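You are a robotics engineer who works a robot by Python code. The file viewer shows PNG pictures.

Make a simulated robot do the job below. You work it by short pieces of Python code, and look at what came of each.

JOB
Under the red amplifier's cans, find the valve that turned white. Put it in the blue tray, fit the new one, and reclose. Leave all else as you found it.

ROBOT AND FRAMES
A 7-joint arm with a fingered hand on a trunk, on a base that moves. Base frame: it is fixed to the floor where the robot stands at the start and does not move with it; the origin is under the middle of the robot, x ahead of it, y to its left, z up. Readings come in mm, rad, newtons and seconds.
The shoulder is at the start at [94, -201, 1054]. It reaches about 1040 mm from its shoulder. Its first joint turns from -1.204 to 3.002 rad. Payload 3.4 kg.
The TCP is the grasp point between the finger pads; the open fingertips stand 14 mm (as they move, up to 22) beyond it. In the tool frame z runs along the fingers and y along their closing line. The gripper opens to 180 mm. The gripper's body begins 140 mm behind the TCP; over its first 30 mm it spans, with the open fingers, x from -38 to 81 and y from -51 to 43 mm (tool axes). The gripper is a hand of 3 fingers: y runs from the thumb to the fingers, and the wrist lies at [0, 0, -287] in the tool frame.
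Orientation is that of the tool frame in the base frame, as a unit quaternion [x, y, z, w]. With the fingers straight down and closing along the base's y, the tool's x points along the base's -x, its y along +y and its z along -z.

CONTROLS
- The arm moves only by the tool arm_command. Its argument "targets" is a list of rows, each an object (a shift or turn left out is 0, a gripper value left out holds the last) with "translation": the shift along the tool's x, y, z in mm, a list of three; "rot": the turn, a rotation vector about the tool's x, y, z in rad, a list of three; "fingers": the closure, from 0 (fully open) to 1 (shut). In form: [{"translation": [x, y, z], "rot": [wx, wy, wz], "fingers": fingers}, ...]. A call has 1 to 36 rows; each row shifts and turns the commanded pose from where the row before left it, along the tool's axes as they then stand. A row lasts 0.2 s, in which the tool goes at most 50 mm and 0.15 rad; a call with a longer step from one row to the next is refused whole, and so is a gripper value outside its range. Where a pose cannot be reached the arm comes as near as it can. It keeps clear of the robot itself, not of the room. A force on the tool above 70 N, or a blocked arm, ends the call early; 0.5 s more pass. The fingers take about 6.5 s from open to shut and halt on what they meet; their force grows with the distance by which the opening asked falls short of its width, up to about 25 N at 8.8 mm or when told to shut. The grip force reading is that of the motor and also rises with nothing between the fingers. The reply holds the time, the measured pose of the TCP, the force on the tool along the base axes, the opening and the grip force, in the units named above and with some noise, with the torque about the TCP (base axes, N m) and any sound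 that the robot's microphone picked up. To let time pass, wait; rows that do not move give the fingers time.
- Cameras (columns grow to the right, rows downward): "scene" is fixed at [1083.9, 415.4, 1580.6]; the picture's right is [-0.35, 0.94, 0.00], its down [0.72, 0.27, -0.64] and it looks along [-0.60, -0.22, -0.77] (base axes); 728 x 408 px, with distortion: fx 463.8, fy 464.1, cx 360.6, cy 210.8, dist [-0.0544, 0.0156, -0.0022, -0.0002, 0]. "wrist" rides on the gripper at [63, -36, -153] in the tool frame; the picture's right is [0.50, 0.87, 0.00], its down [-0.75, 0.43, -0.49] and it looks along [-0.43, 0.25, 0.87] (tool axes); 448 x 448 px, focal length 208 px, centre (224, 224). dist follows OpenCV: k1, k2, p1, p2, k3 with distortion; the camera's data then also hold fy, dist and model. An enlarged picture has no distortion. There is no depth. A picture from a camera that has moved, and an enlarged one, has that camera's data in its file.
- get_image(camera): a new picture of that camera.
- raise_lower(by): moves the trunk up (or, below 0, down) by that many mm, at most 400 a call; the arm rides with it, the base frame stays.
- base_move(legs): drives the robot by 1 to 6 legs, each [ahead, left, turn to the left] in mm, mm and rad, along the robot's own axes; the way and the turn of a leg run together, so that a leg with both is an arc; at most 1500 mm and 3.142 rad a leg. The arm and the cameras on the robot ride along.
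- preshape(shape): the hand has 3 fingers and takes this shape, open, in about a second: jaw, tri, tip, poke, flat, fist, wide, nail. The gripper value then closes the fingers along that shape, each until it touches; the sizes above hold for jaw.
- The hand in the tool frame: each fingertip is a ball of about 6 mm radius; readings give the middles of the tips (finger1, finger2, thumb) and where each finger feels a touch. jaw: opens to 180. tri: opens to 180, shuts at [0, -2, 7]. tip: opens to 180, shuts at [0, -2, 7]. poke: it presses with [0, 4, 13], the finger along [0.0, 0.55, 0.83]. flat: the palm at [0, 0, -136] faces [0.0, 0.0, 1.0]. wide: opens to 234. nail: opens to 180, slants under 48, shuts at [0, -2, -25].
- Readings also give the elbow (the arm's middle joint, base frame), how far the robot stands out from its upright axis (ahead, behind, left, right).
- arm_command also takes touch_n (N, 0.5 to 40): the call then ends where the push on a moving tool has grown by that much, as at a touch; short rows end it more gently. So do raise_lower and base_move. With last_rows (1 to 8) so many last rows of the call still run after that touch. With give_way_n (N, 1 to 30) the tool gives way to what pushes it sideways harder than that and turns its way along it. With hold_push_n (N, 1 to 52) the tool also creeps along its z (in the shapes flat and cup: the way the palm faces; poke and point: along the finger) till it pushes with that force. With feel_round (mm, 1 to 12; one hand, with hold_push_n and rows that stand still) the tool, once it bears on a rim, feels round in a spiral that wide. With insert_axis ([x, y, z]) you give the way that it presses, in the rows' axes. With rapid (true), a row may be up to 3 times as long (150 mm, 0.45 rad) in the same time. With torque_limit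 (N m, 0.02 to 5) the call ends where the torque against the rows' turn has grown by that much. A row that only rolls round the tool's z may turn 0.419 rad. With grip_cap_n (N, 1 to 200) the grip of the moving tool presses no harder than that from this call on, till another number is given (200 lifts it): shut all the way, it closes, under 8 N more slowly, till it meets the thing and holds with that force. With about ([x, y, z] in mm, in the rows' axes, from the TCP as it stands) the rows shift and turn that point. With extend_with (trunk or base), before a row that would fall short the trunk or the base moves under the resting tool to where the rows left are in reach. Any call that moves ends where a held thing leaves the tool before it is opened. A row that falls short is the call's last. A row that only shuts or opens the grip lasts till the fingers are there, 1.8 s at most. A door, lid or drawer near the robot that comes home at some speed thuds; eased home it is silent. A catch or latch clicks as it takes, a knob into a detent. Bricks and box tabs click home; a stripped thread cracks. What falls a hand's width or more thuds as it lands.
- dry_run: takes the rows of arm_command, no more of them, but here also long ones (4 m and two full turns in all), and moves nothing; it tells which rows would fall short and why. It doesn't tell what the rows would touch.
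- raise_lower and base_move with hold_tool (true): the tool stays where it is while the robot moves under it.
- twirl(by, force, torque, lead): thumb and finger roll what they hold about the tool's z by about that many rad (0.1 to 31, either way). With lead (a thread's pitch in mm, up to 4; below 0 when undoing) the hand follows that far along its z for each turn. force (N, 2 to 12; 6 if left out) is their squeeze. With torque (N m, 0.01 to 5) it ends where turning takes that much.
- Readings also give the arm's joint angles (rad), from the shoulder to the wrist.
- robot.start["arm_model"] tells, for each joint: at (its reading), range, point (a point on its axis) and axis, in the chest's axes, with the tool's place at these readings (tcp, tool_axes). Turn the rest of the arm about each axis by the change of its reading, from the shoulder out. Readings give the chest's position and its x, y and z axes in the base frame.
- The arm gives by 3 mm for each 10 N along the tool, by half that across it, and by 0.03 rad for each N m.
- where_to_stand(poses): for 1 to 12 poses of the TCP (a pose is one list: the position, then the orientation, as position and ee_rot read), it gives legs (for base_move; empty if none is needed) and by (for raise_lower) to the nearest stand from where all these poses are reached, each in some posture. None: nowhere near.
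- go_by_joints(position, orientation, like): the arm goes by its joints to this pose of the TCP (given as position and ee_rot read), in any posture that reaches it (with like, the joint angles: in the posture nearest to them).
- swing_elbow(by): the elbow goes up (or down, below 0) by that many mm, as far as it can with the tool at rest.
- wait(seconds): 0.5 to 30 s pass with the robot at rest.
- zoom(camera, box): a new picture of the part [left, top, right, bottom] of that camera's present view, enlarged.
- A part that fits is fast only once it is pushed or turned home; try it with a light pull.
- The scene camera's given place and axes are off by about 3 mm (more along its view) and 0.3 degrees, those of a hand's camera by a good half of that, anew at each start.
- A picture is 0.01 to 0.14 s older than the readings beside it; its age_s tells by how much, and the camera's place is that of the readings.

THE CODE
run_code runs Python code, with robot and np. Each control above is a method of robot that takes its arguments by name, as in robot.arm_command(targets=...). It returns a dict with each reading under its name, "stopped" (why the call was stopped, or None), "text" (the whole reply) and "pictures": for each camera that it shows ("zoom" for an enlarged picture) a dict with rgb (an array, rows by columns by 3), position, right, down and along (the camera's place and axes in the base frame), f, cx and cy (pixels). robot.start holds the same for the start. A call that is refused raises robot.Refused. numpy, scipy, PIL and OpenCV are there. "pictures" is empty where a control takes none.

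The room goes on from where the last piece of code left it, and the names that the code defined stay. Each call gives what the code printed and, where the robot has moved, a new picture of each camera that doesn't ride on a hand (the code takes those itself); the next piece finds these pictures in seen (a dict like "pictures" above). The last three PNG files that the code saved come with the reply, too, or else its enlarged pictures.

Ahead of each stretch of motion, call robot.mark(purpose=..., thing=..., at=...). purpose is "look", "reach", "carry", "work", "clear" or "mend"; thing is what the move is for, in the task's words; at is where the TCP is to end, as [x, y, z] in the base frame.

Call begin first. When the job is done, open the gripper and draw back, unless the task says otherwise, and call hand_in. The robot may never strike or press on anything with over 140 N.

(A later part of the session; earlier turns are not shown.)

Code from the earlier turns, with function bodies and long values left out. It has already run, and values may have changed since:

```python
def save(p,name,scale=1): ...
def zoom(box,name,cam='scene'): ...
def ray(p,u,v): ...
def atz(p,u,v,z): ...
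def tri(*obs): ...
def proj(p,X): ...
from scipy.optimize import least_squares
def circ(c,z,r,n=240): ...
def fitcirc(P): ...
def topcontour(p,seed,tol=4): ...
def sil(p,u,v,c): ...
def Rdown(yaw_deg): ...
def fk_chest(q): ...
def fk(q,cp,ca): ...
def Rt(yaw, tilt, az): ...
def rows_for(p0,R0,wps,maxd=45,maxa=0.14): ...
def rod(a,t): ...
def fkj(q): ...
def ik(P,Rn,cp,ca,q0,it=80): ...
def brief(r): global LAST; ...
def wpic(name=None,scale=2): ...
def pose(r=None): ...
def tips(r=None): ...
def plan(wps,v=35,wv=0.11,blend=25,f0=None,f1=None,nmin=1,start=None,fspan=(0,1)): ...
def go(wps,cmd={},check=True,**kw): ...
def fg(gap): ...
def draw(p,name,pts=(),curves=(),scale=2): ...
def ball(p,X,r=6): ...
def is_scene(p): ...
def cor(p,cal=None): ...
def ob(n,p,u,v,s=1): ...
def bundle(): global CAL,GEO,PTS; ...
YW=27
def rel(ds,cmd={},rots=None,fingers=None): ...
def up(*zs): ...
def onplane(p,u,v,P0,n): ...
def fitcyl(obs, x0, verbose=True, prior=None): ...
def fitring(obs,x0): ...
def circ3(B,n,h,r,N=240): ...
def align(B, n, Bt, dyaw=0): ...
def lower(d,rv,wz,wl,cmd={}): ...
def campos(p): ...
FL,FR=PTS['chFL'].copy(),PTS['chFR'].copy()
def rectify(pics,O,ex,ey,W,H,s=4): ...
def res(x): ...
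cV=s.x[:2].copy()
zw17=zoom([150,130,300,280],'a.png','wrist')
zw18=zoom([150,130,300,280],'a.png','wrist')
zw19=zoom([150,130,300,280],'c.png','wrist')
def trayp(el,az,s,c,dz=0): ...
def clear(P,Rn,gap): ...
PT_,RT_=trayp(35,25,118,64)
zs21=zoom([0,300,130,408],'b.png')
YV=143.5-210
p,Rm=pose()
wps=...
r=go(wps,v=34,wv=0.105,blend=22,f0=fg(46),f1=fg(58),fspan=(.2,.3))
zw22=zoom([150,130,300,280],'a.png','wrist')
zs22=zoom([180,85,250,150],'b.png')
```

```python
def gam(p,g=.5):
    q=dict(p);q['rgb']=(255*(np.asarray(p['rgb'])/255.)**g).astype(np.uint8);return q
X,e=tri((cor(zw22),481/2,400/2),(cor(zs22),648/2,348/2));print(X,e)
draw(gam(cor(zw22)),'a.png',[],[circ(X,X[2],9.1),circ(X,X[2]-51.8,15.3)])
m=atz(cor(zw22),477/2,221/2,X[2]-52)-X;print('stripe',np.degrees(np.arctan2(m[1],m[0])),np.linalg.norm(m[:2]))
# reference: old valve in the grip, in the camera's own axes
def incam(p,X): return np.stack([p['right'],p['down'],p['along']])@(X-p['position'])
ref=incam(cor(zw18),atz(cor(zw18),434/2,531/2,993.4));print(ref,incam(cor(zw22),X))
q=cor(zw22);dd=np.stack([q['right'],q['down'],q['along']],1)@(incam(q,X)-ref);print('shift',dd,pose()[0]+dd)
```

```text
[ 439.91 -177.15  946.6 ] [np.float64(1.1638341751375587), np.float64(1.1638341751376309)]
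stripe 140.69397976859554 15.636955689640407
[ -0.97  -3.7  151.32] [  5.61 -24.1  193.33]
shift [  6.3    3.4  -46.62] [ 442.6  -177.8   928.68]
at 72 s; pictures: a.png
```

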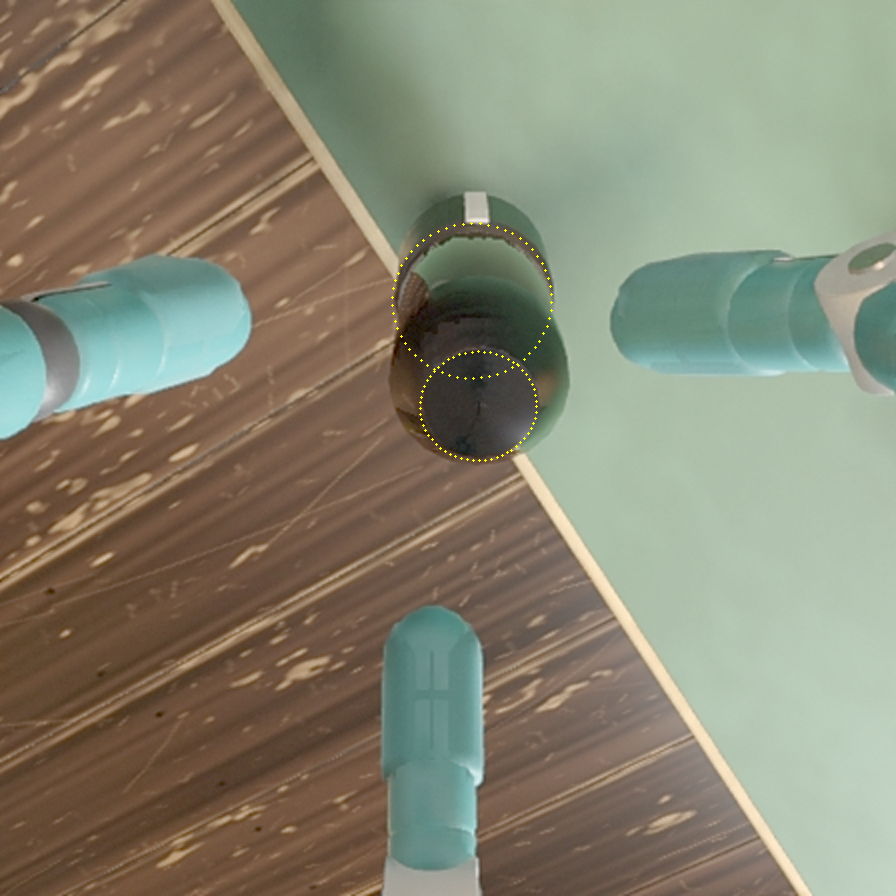

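```python
YV=-67.5
robot.mark(purpose='reach',thing='new valve',at=[442,-177.3,927])
r=go([([442,-177.3,962],Rdown(YV)),([442,-177.3,927],Rdown(YV))],v=11,blend=5,f0=fg(58),f1=fg(46),fspan=(.5,.6))
print(r['joint angles'],r['fingertips'])
zw23=zoom([150,130,300,280],'a.png','wrist');save(gam(zw23),'a.png',2)
zs23=zoom([180,95,250,150],'b.png');save(zs23,'b.png',2)
```

```text
t=73.4 p=[440.8, -176.5, 926.0] z-axis=[-0.004, -0.002, -1.0] yaw=-67.6 F=[0.0, 0.9, 0.3] T=[-0.06, 0.0, -0.01] gap=46.1 grip=0.0 stop=None
    {"joints allow a turn about the tool's z of": [2.443, -3.491]}
[2.484, 1.286, -1.773, 2.316, 1.998, -1.768, 0.524] [[26.3, 15.0, 7.2], [-25.6, 14.8, 6.7], [-0.1, -29.8, 7.0]]
at 73 s; pictures: scene, a.png, b.png
```

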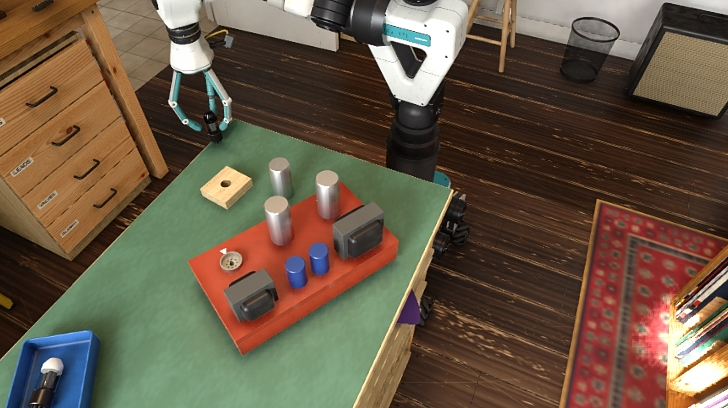

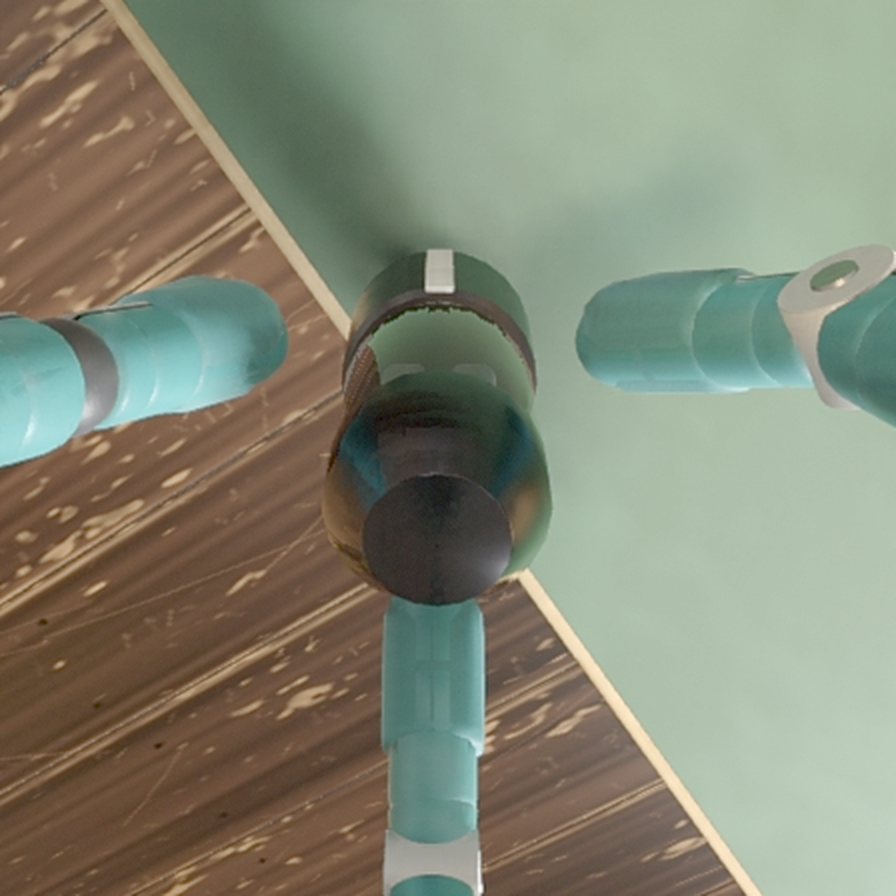

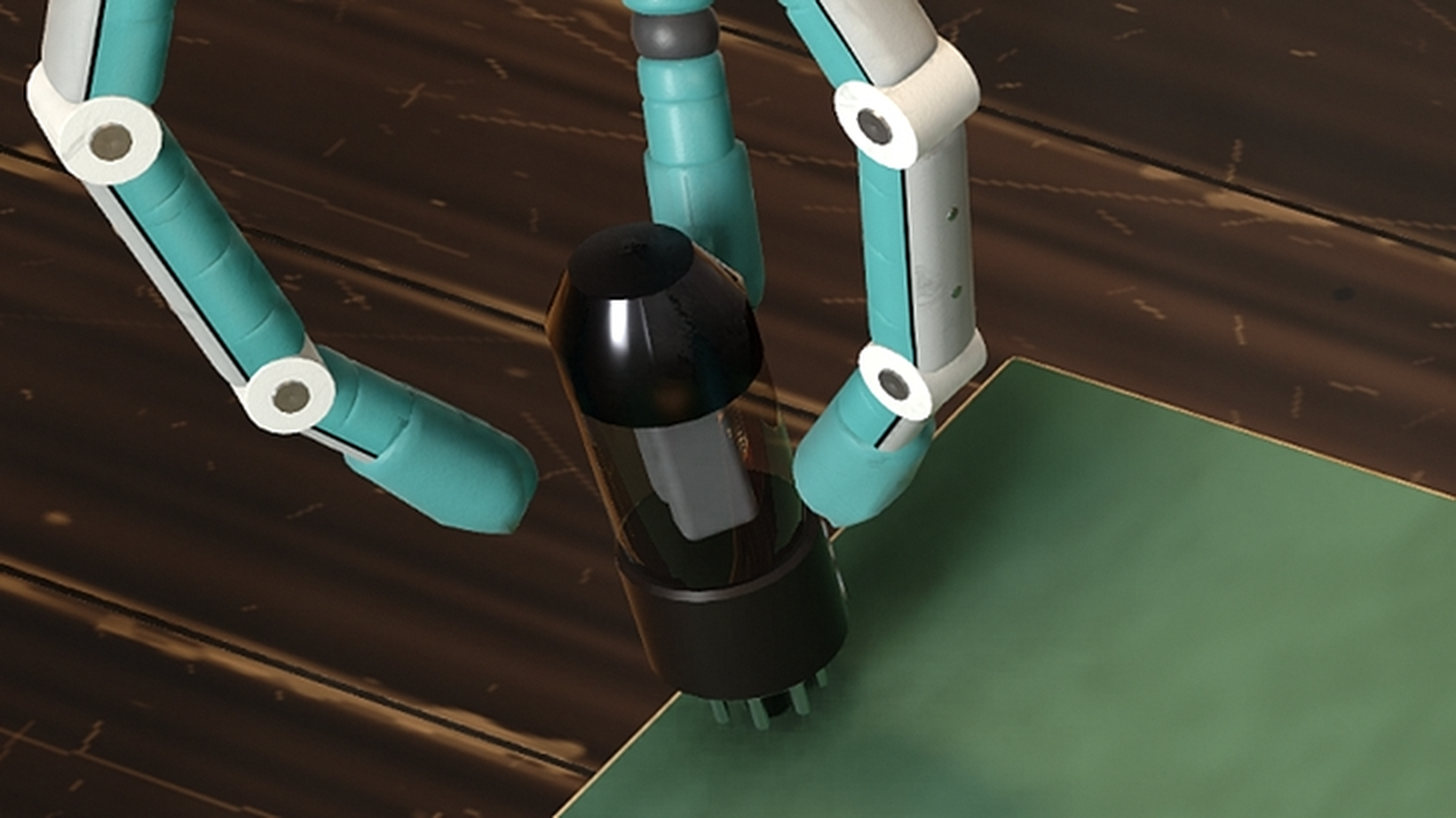

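```python
r=brief(robot.arm_command(targets=[{'fingers':fg(21)}]))
print(r['fingertips'])
zw24=zoom([150,130,300,280],'a.png','wrist');save(gam(zw24),'a.png',2)
zs24=zoom([180,95,250,150],'b.png');save(zs24,'b.png',2)
```

```text
t=74.7 p=[441.0, -176.6, 925.8] z-axis=[-0.001, -0.002, -1.0] yaw=-67.6 F=[0.3, -0.4, -0.1] T=[0.03, 0.02, 0.0] gap=27.4 grip=18.1 stop=None
    {'mean force': [0.1, 0.04, -0.22], 'touch': [[12.3, 8.4, 7.8], [-11.5, 7.2, 5.9], [0.4, -13.5, 5.8]], "joints allow a turn about the tool's z of": [2.443, -3.491]}
[[15.8, 9.8, 6.7], [-16.4, 8.0, 7.1], [0.0, -17.0, 6.4]]
at 75 s; pictures: scene, a.png, b.png
```

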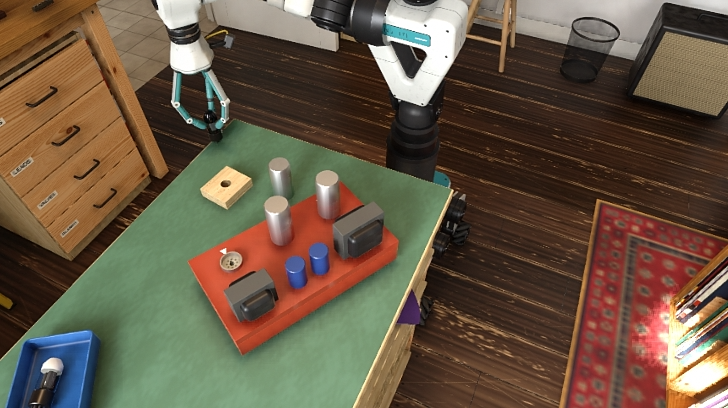

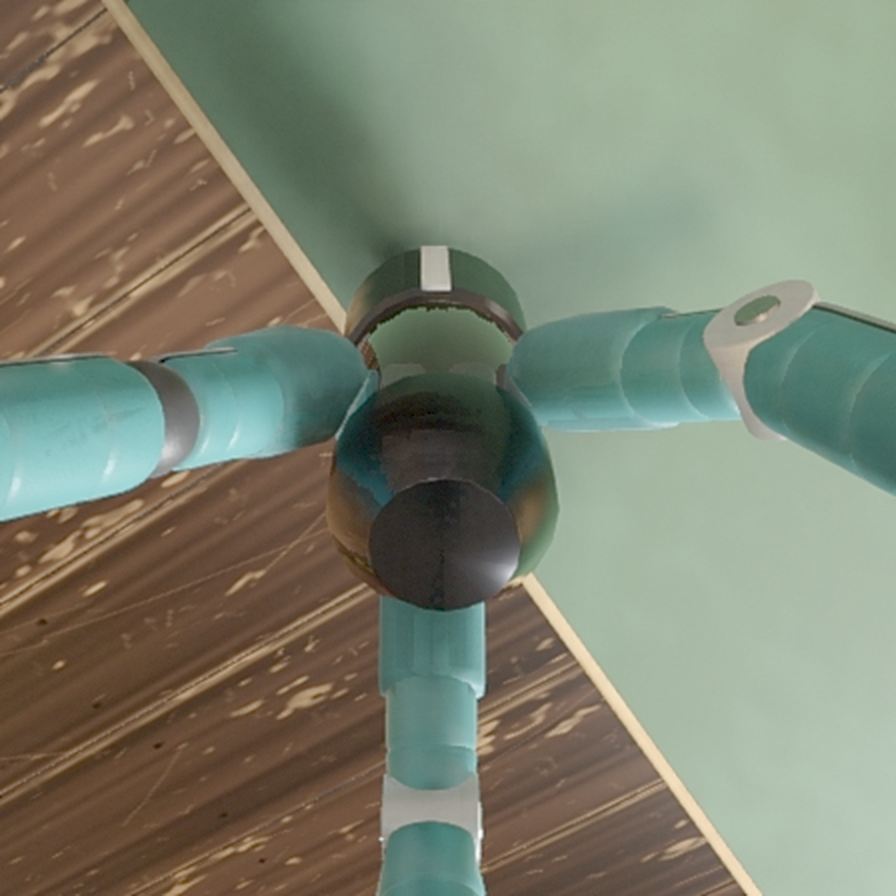

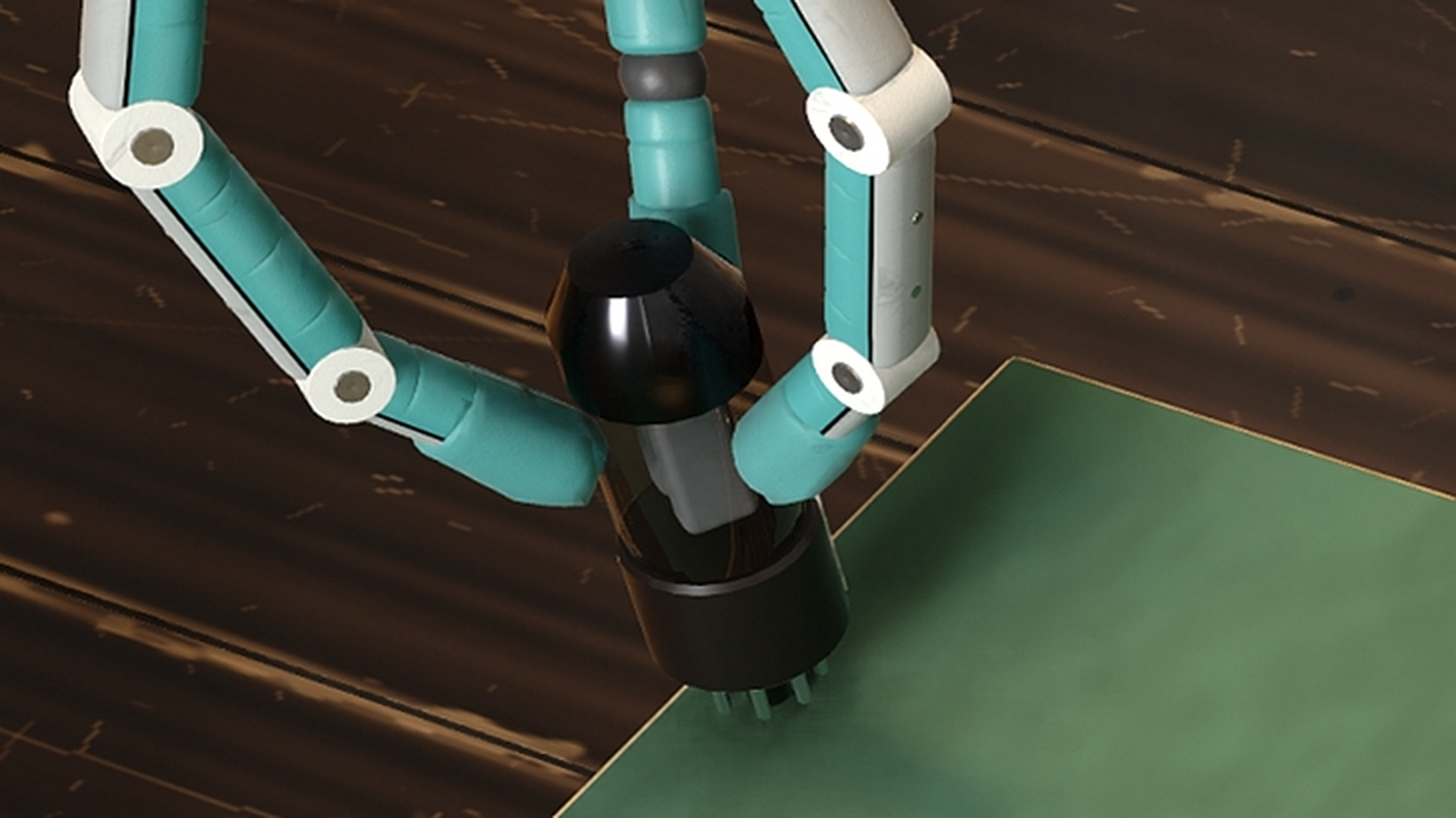

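```python
robot.mark(purpose='carry',thing='new valve',at=[751.5,56.5,1006])
p,Rm=pose()
r=go([(p+[0,0,40],Rm),([520,-135,1005],Rdown(-45)),([700,-10,1025],Rdown(18)),([751.5,56.5,1022],Rdown(YW)),([751.5,56.5,1006],Rdown(YW))],v=26,wv=0.11,blend=18)
print(r['fingertips'],r['joint angles'])
zs25=zoom([195,225,255,278],'b.png');save(zs25,'b.png',2)
zw25=zoom([175,135,275,235],'a.png','wrist');save(gam(zw25,.6),'a.png',2)
```

```text
t=79.5 p=[752.9, 54.4, 1008.5] z-axis=[-0.001, 0.004, -1.0] yaw=26.6 F=[-0.4, -1.0, -0.5] T=[-0.02, 0.02, 0.0] gap=27.6 grip=18.3 stop=None
    {'touch': [[13.5, 7.9, 6.3], [-12.2, 8.3, 6.2], [-0.7, -13.6, 5.6]], "joints allow a turn about the tool's z of": [4.538, -1.745]}
[[15.8, 9.8, 6.7], [-14.7, 9.0, 6.9], [0.0, -17.0, 6.4]] [2.206, 0.208, -1.576, 1.068, 1.874, -1.813, -1.274]
at 80 s; pictures: scene, b.png, a.png
```

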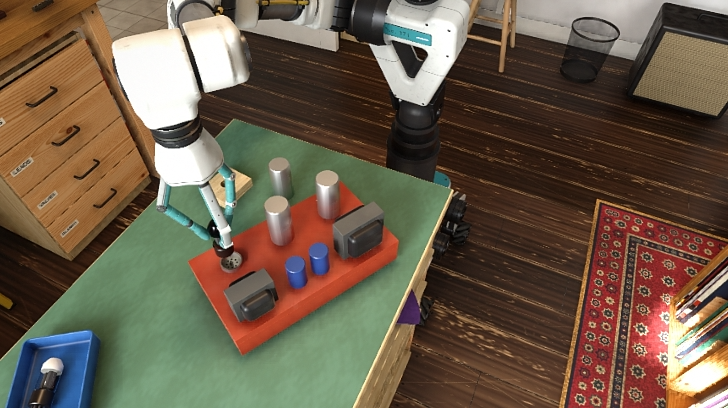

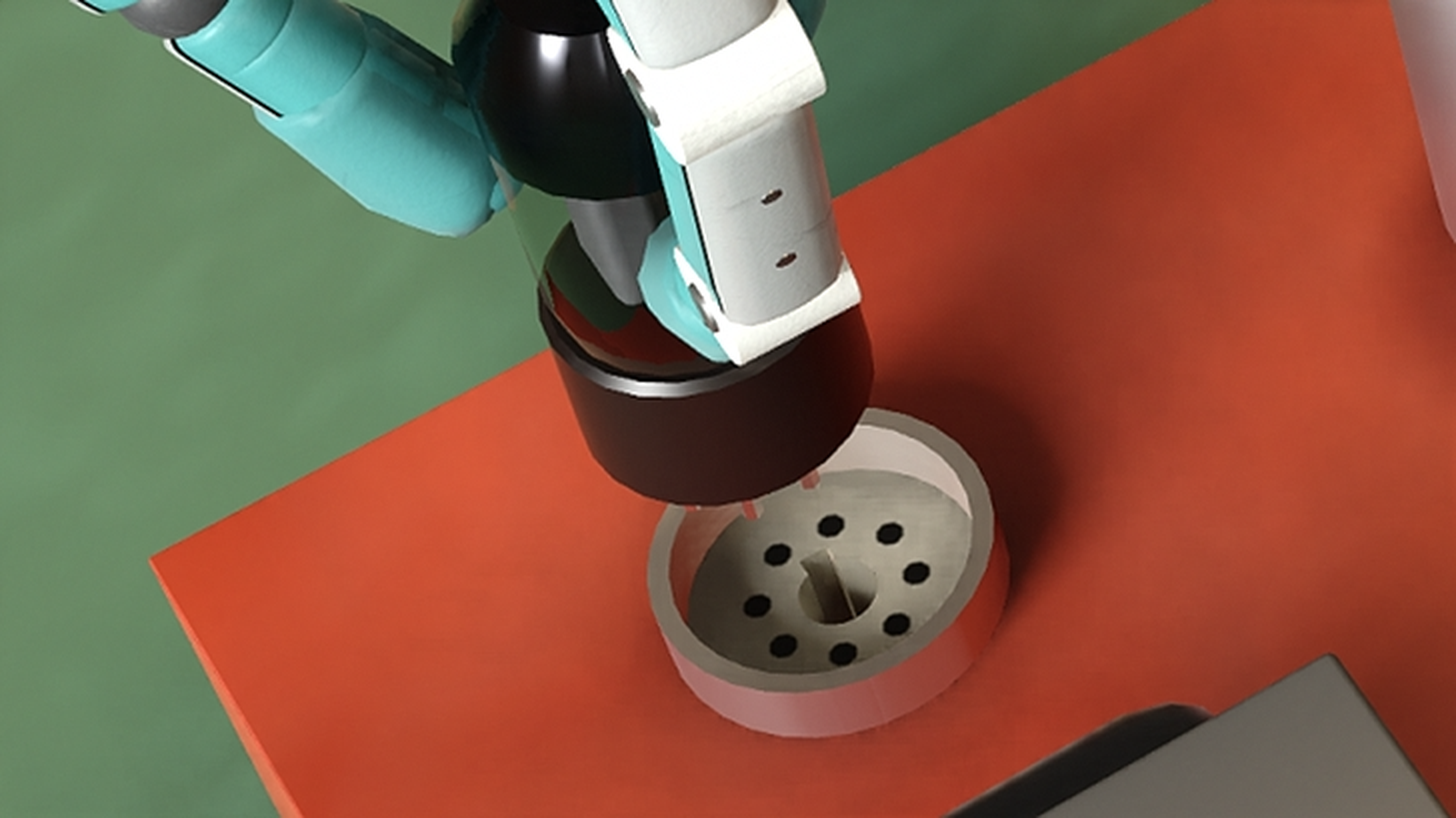

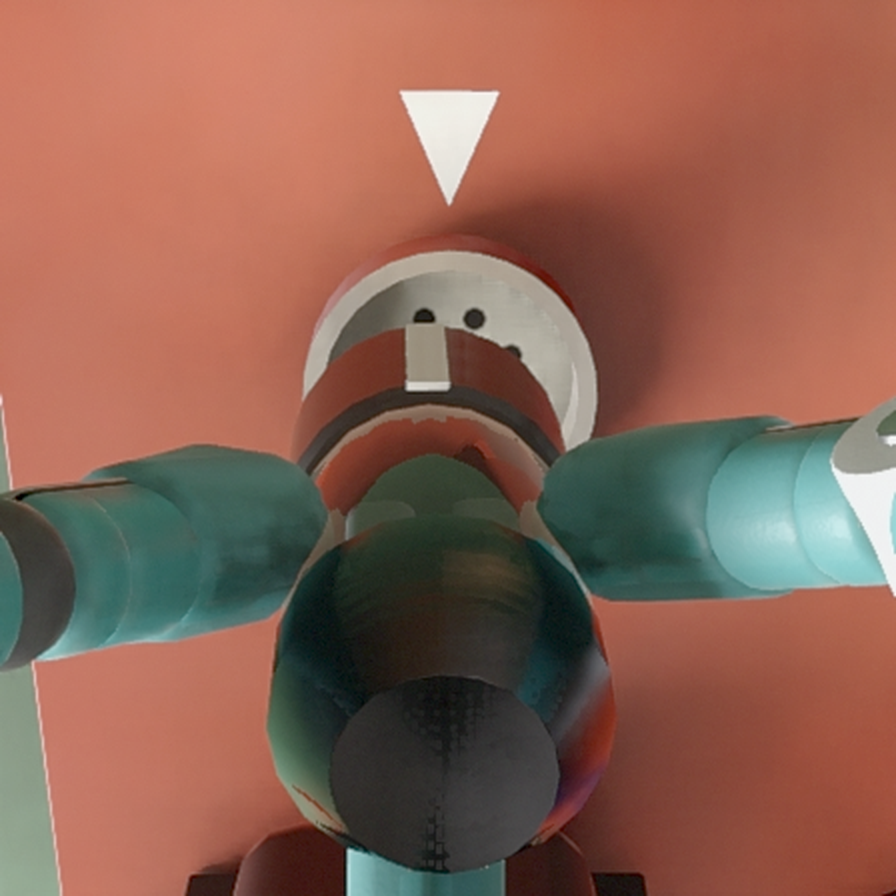

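```python
SK=np.array([750.65,57.4]);ka=np.radians(-123);ku=np.array([np.cos(ka),np.sin(ka),0]);kl=np.array([-ku[1],ku[0],0]);S3=np.r_[SK,920.5]
LM=[(zw17,[(407,127),(484,128),(444,213)],[(332,355),(556,357),(444,249),(365,280),(523,280)],(64,33),None,[(444,474),(517,540),(444,605)]),
(zw18,[(399,121),(476,123),(437,210)],[(437,245),(358,276),(516,277)],(53,27),None,[(434,464),(508,531),(434,597)]),
(zw19,[(408,89),(475,90),(441,165)],[(343,287),(538,288),(441,194),(372,220),(510,222)],(112,7),[(423,239),(457,239)],None),
(zw25,[(400,90),(499,91),(449,206)],[(450,251),(597,392),(304,385),(346,291),(554,292)],None,[(424,317),(474,318)],None)]
def wcor(p,c): return cor(p,{'w':np.array(c)})
def locall(LM):
    def res(x):
        m=x[:6];rb,rt,hw=x[6:9];out=[m/np.array([1.5,1.5,2,.003,.003,.003]),(x[6:9]-[36.1,22.3,6.9])/.4]
        AR=[S3+rb*ku+hw*kl,S3+rb*ku-hw*kl,S3+rt*ku]
        for i,(p,ar,cl,fr,ho,vt) in enumerate(LM):
            c=x[9+6*i:15+6*i];q=wcor(p,m+c);out.append(c/np.array([.7,.7,.7,.0015,.0015,.0015]))
            for X,(u,v) in zip(AR,ar): out.append((atz(q,u/2,v/2,X[2])-X)[:2]/.25)
            out.append([(np.linalg.norm(atz(q,u/2,v/2,929.4)[:2]-SK)-18.8)/.25 for u,v in cl])
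            if fr: out.append((atz(q,fr[0]/2,fr[1]/2,920.3)-FR)[:2]/.6)
            if ho:
                for sg,(u,v) in zip((1,-1),ho): out.append((atz(q,u/2,v/2,921)-(S3+8.07*ku+sg*3.34*kl))[:2]/.25)
            if vt: out.append([(np.linalg.norm(atz(q,u/2,v/2,993.4)[:2]-SK)-9.0)/.25 for u,v in vt])
        return np.concatenate(out)
    s=least_squares(res,np.r_[np.zeros(6),36.1,22.3,6.9,np.zeros(6*len(LM))],x_scale='jac');x=s.x
    print('mount',x[:3],np.degrees(x[3:6]),x[6:9],'cost',s.cost,len(s.fun))
    return [wcor(LM[i][0],x[:6]+x[9+6*i:15+6*i]) for i in range(len(LM))],x[:6]
Q,MOUNT=locall(LM);q25=Q[-1]
Bv,nv=fitcyl([(q25,'c',72.4,9.0,[(445,676),(330,772),(559,773),(445,872),(365,703),(526,704)],2),
(q25,'c',0,15.3,[(400,329),(455,329),(345,352),(512,355),(308,395),(550,400)],2),
(q25,'c',20.8,15.3,[(400,393),(460,393),(345,418),(520,422),(308,455),(555,460)],2),
(zs25,'c',0,15.3,[(595,455),(640,492),(700,505),(770,494),(830,458),(865,412),(873,370)],2),
(zs25,'c',20.8,15.3,[(548,340),(590,383),(650,398),(720,388)],2),
(zs25,'c',53.1,14.7,[(520,180),(570,197),(620,201),(660,193)],2)],[752,56,955])
def az(X,B,n,h):
    m=X-B-h*n;return round(np.degrees(np.arctan2(m[1],m[0])),1),round(np.linalg.norm(m),2)
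print('stripe',az(onplane(q25,428/2,383/2,Bv+20.8*nv,nv),Bv,nv,20.8),az(onplane(q25,426.5/2,324/2,Bv+1*nv,nv),Bv,nv,1))
print('pins',[az(onplane(cor(zs25),u/2,v/2,Bv-11*nv,nv),Bv,nv,-11) for u,v in [(753,511),(811,481)]],'want 34.5, 79.5')
cv_=[circ3(Bv,nv,0,15.3),circ3(Bv,nv,20.8,15.3),circ3(Bv,nv,72.4,9),circ(SK,929.4,18.8)]
draw(cor(zs25),'b.png',[],cv_);draw(gam(q25,.6),'a.png',[],cv_)
```

```text
mount [1.62 1.14 0.08] [ 0.08  0.1  -0.07] [35.93 22.2   6.19] cost 13.822351176225435 95
bottom [751.75  54.05 959.35] tilt deg [-0.64  1.28] rms 0.29
stripe (np.float64(-122.1), np.float64(15.77)) (np.float64(-122.9), np.float64(15.98))
pins [(np.float64(34.8), np.float64(8.37)), (np.float64(81.7), np.float64(8.6))] want 34.5, 79.5
at 80 s; pictures: b.png, a.png
```

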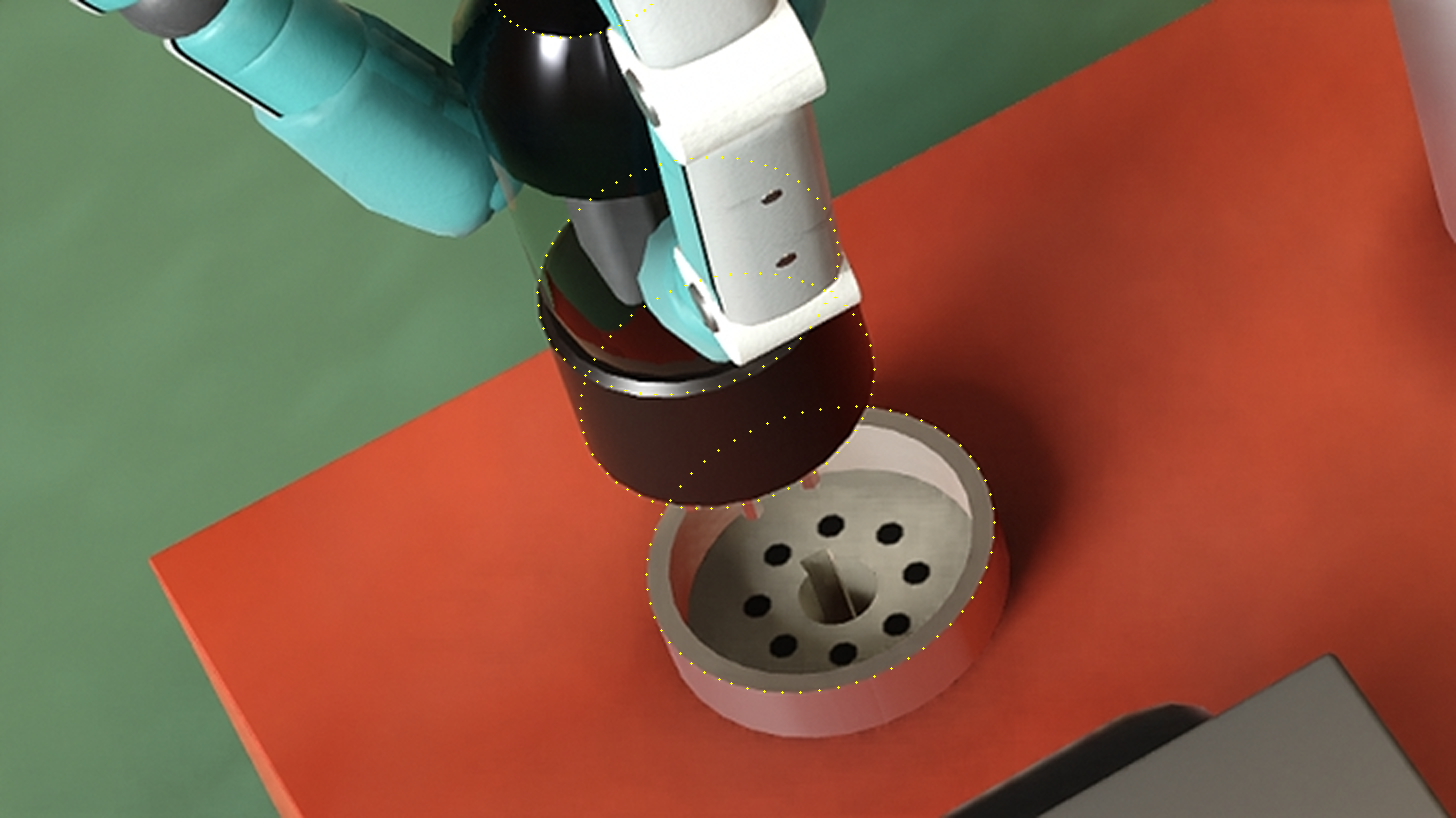

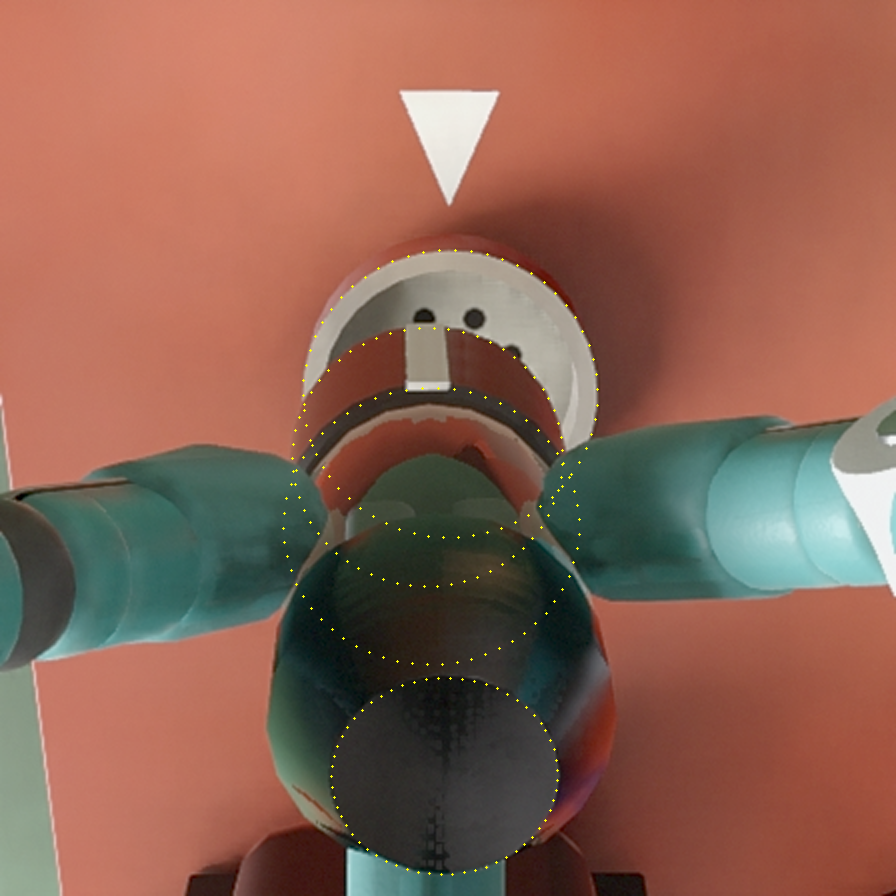

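```python
d,rv=align(Bv,nv,[*SK,939],dyaw=-0.5);print(d,np.degrees(rv))
robot.mark(purpose='carry',thing='new valve',at=[float(x) for x in pose()[0]+d])
r=lower(d,rv,[3,6,6,4,2],[1,1,1])
zs26=zoom([195,225,255,278],'b.png')
zw26=zoom([175,135,275,235],'a.png','wrist')
cv_=[circ(SK,939,15.3),circ(SK,939+20.8,15.3),circ(SK,939+72.4,9),circ(SK,929.4,18.8)]
draw(cor(zs26),'b.png',[],cv_);draw(gam(wcor(zw26,MOUNT),.6),'a.png',[],cv_)
```

```text
[ -0.56   2.24 -20.37] [ 1.28  0.63 -0.5 ]
t=81.0 p=[753.4, 56.3, 988.4] z-axis=[-0.011, 0.03, -0.999] yaw=26.0 F=[0.3, -0.1, -0.4] T=[0.01, -0.01, -0.01] gap=27.6 grip=17.8 stop=None
    {'touch': [[14.4, 7.0, 6.6], [-11.9, 7.9, 5.9], [-0.5, -14.0, 5.8]], "joints allow a turn about the tool's z of": [4.538, -1.745]}
at 81 s; pictures: scene, b.png, a.png
```

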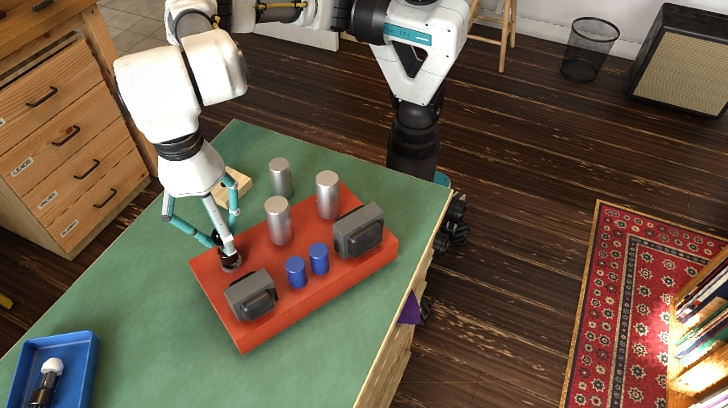

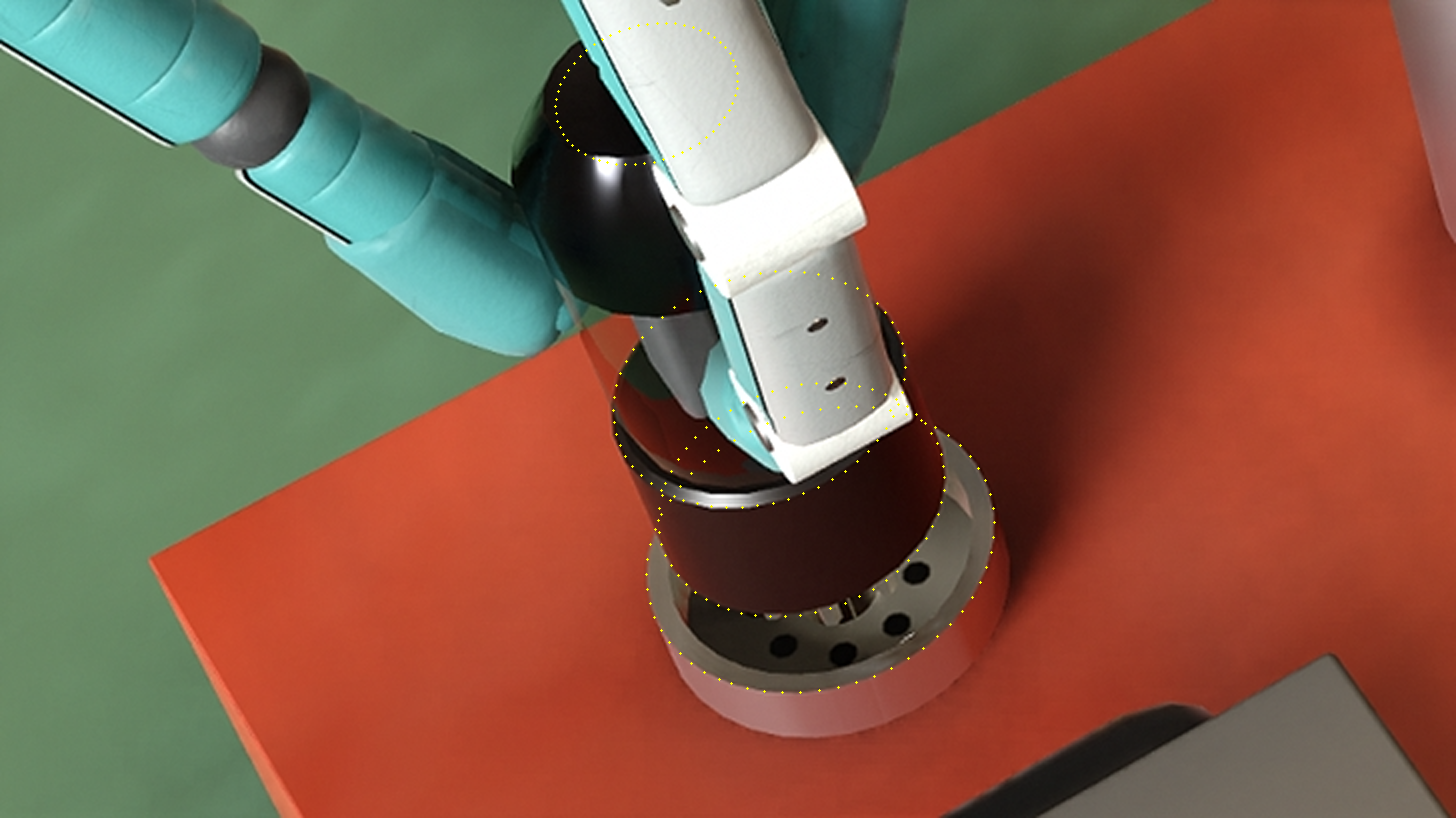

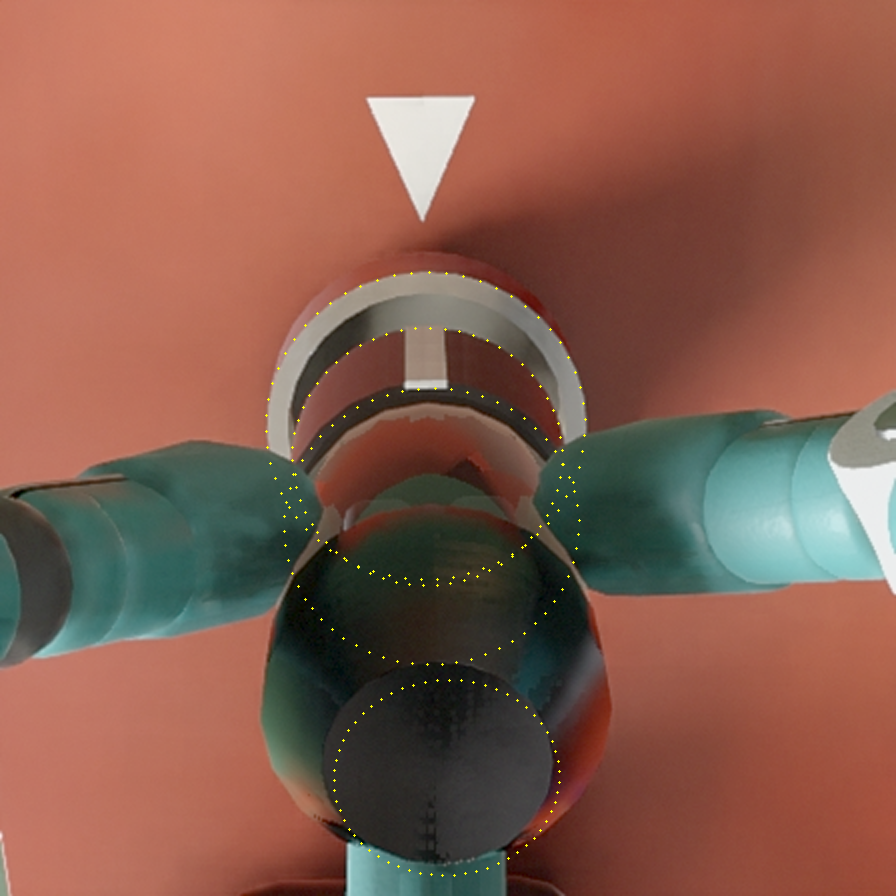

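```python
robot.mark(purpose='work',thing='new valve',at=[753,56.5,969.5])
r=rel(up(*[-2]*12),cmd={'touch_n':8})
print(r['fingertips'])
zs27=zoom([195,225,255,278],'b.png')
zw27=zoom([175,135,275,235],'a.png','wrist')
cv_=[circ(SK,941.8,15.3),circ(SK,993.4,9),circ(SK,974.1,14.7),circ(SK,929.4,18.8)]
draw(cor(zs27),'b.png',[],cv_);draw(gam(wcor(zw27,MOUNT),.6),'a.png',[],cv_)
```

```text
t=83.6 p=[752.7, 56.5, 975.7] z-axis=[-0.011, 0.03, -0.999] yaw=26.0 F=[-0.2, -0.2, 1.6] T=[0.0, 0.0, -0.02] gap=27.7 grip=19.1 stop=stopped in row 11: the force on the tool changed by as much as was asked; the commanded pose now lies on the row's line, as far along as the tool got
    {'touch': [[13.1, 8.3, 5.9], [-13.0, 7.0, 5.7], [0.2, -13.8, 5.5]], "joints allow a turn about the tool's z of": [4.538, -1.745], 'stopped in row 11': "the force on the tool changed by as much as was asked; the commanded pose now lies on the row's line, as far along as the tool got"}
[[15.9, 8.8, 6.2], [-15.9, 8.6, 5.3], [0.0, -17.0, 6.4]]
at 84 s; pictures: scene, b.png, a.png
```

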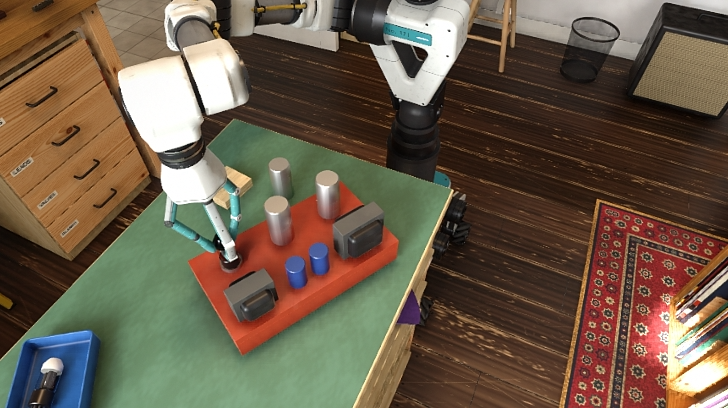

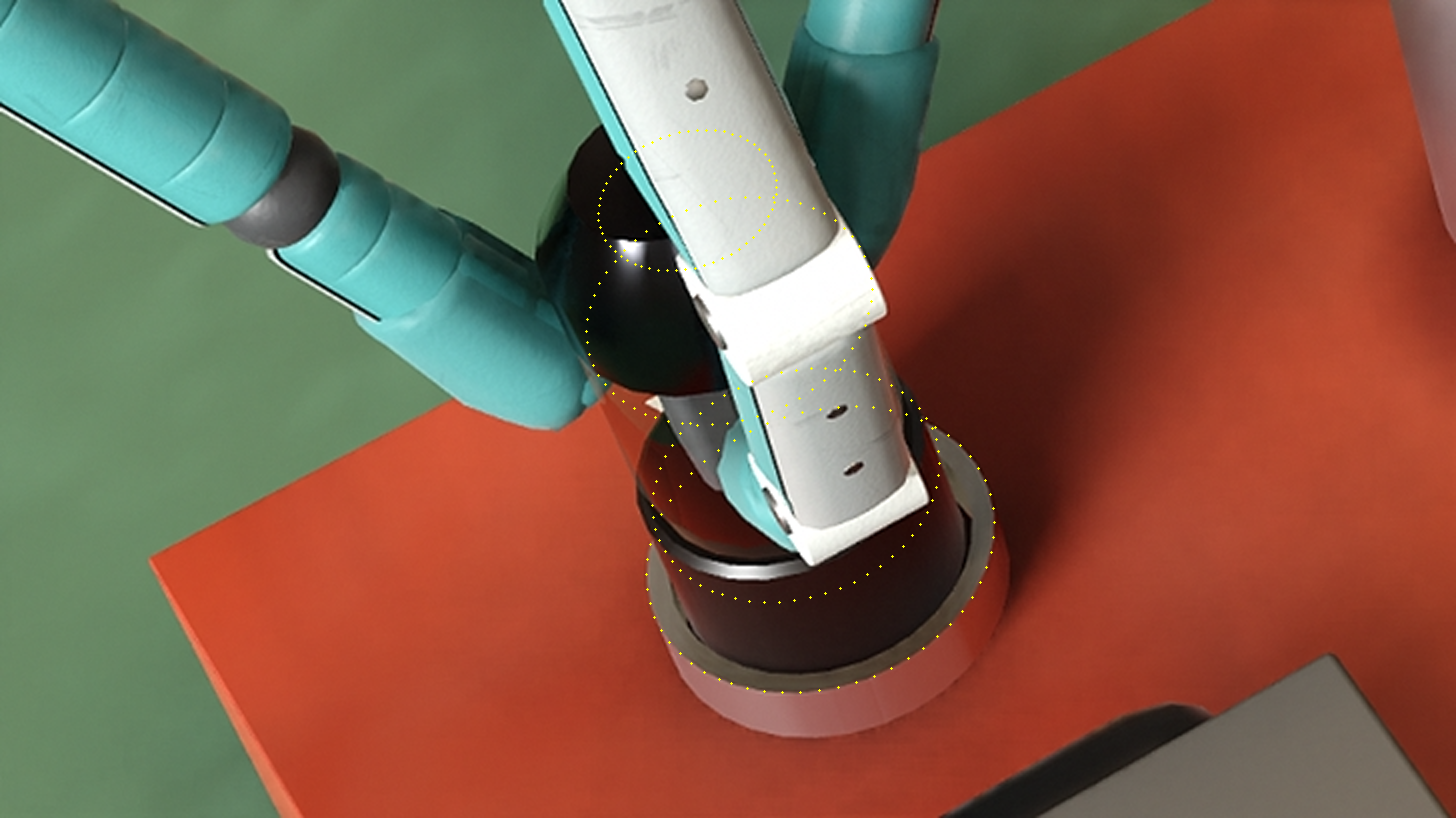

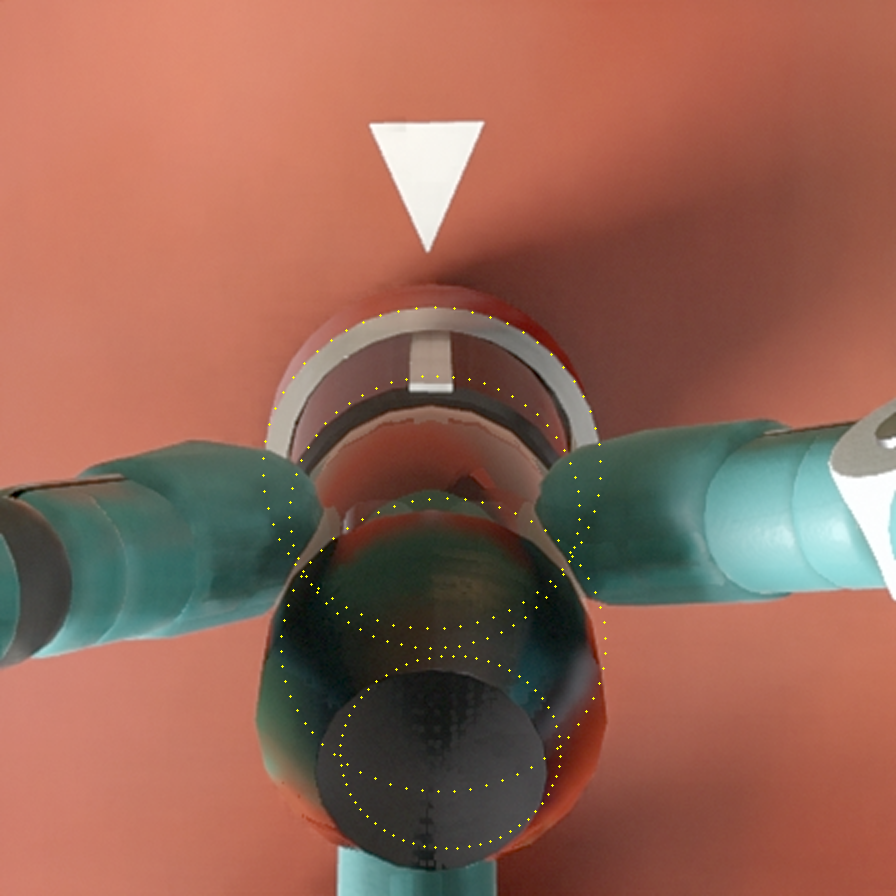

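```python
r=rel([[-.3,.4,-1.2],[-.3,.3,-1.2]]+up(*[-1.2]*11),cmd={'touch_n':18})
print(r['fingertips'])
zs27=zoom([195,225,255,278],'b.png')
zw27=zoom([175,135,275,235],'a.png','wrist')
draw(cor(zs27),'b.png',[],cv_);draw(gam(wcor(zw27,MOUNT),.6),'a.png',[],cv_)
```

```text
t=86.4 p=[752.2, 58.9, 969.5] z-axis=[-0.002, 0.028, -1.0] yaw=26.1 F=[2.3, 0.0, 15.1] T=[-0.06, -0.03, -0.01] gap=27.7 grip=19.2 stop=None
    {'touch': [[13.4, 7.4, 5.7], [-13.1, 7.6, 5.1], [-0.6, -14.8, 6.3]], "joints allow a turn about the tool's z of": [4.538, -1.745], 'heard': 'snap'}
[[15.9, 8.8, 6.2], [-14.3, 7.8, 5.6], [0.0, -17.0, 6.4]]
at 86 s; pictures: scene, b.png, a.png
```

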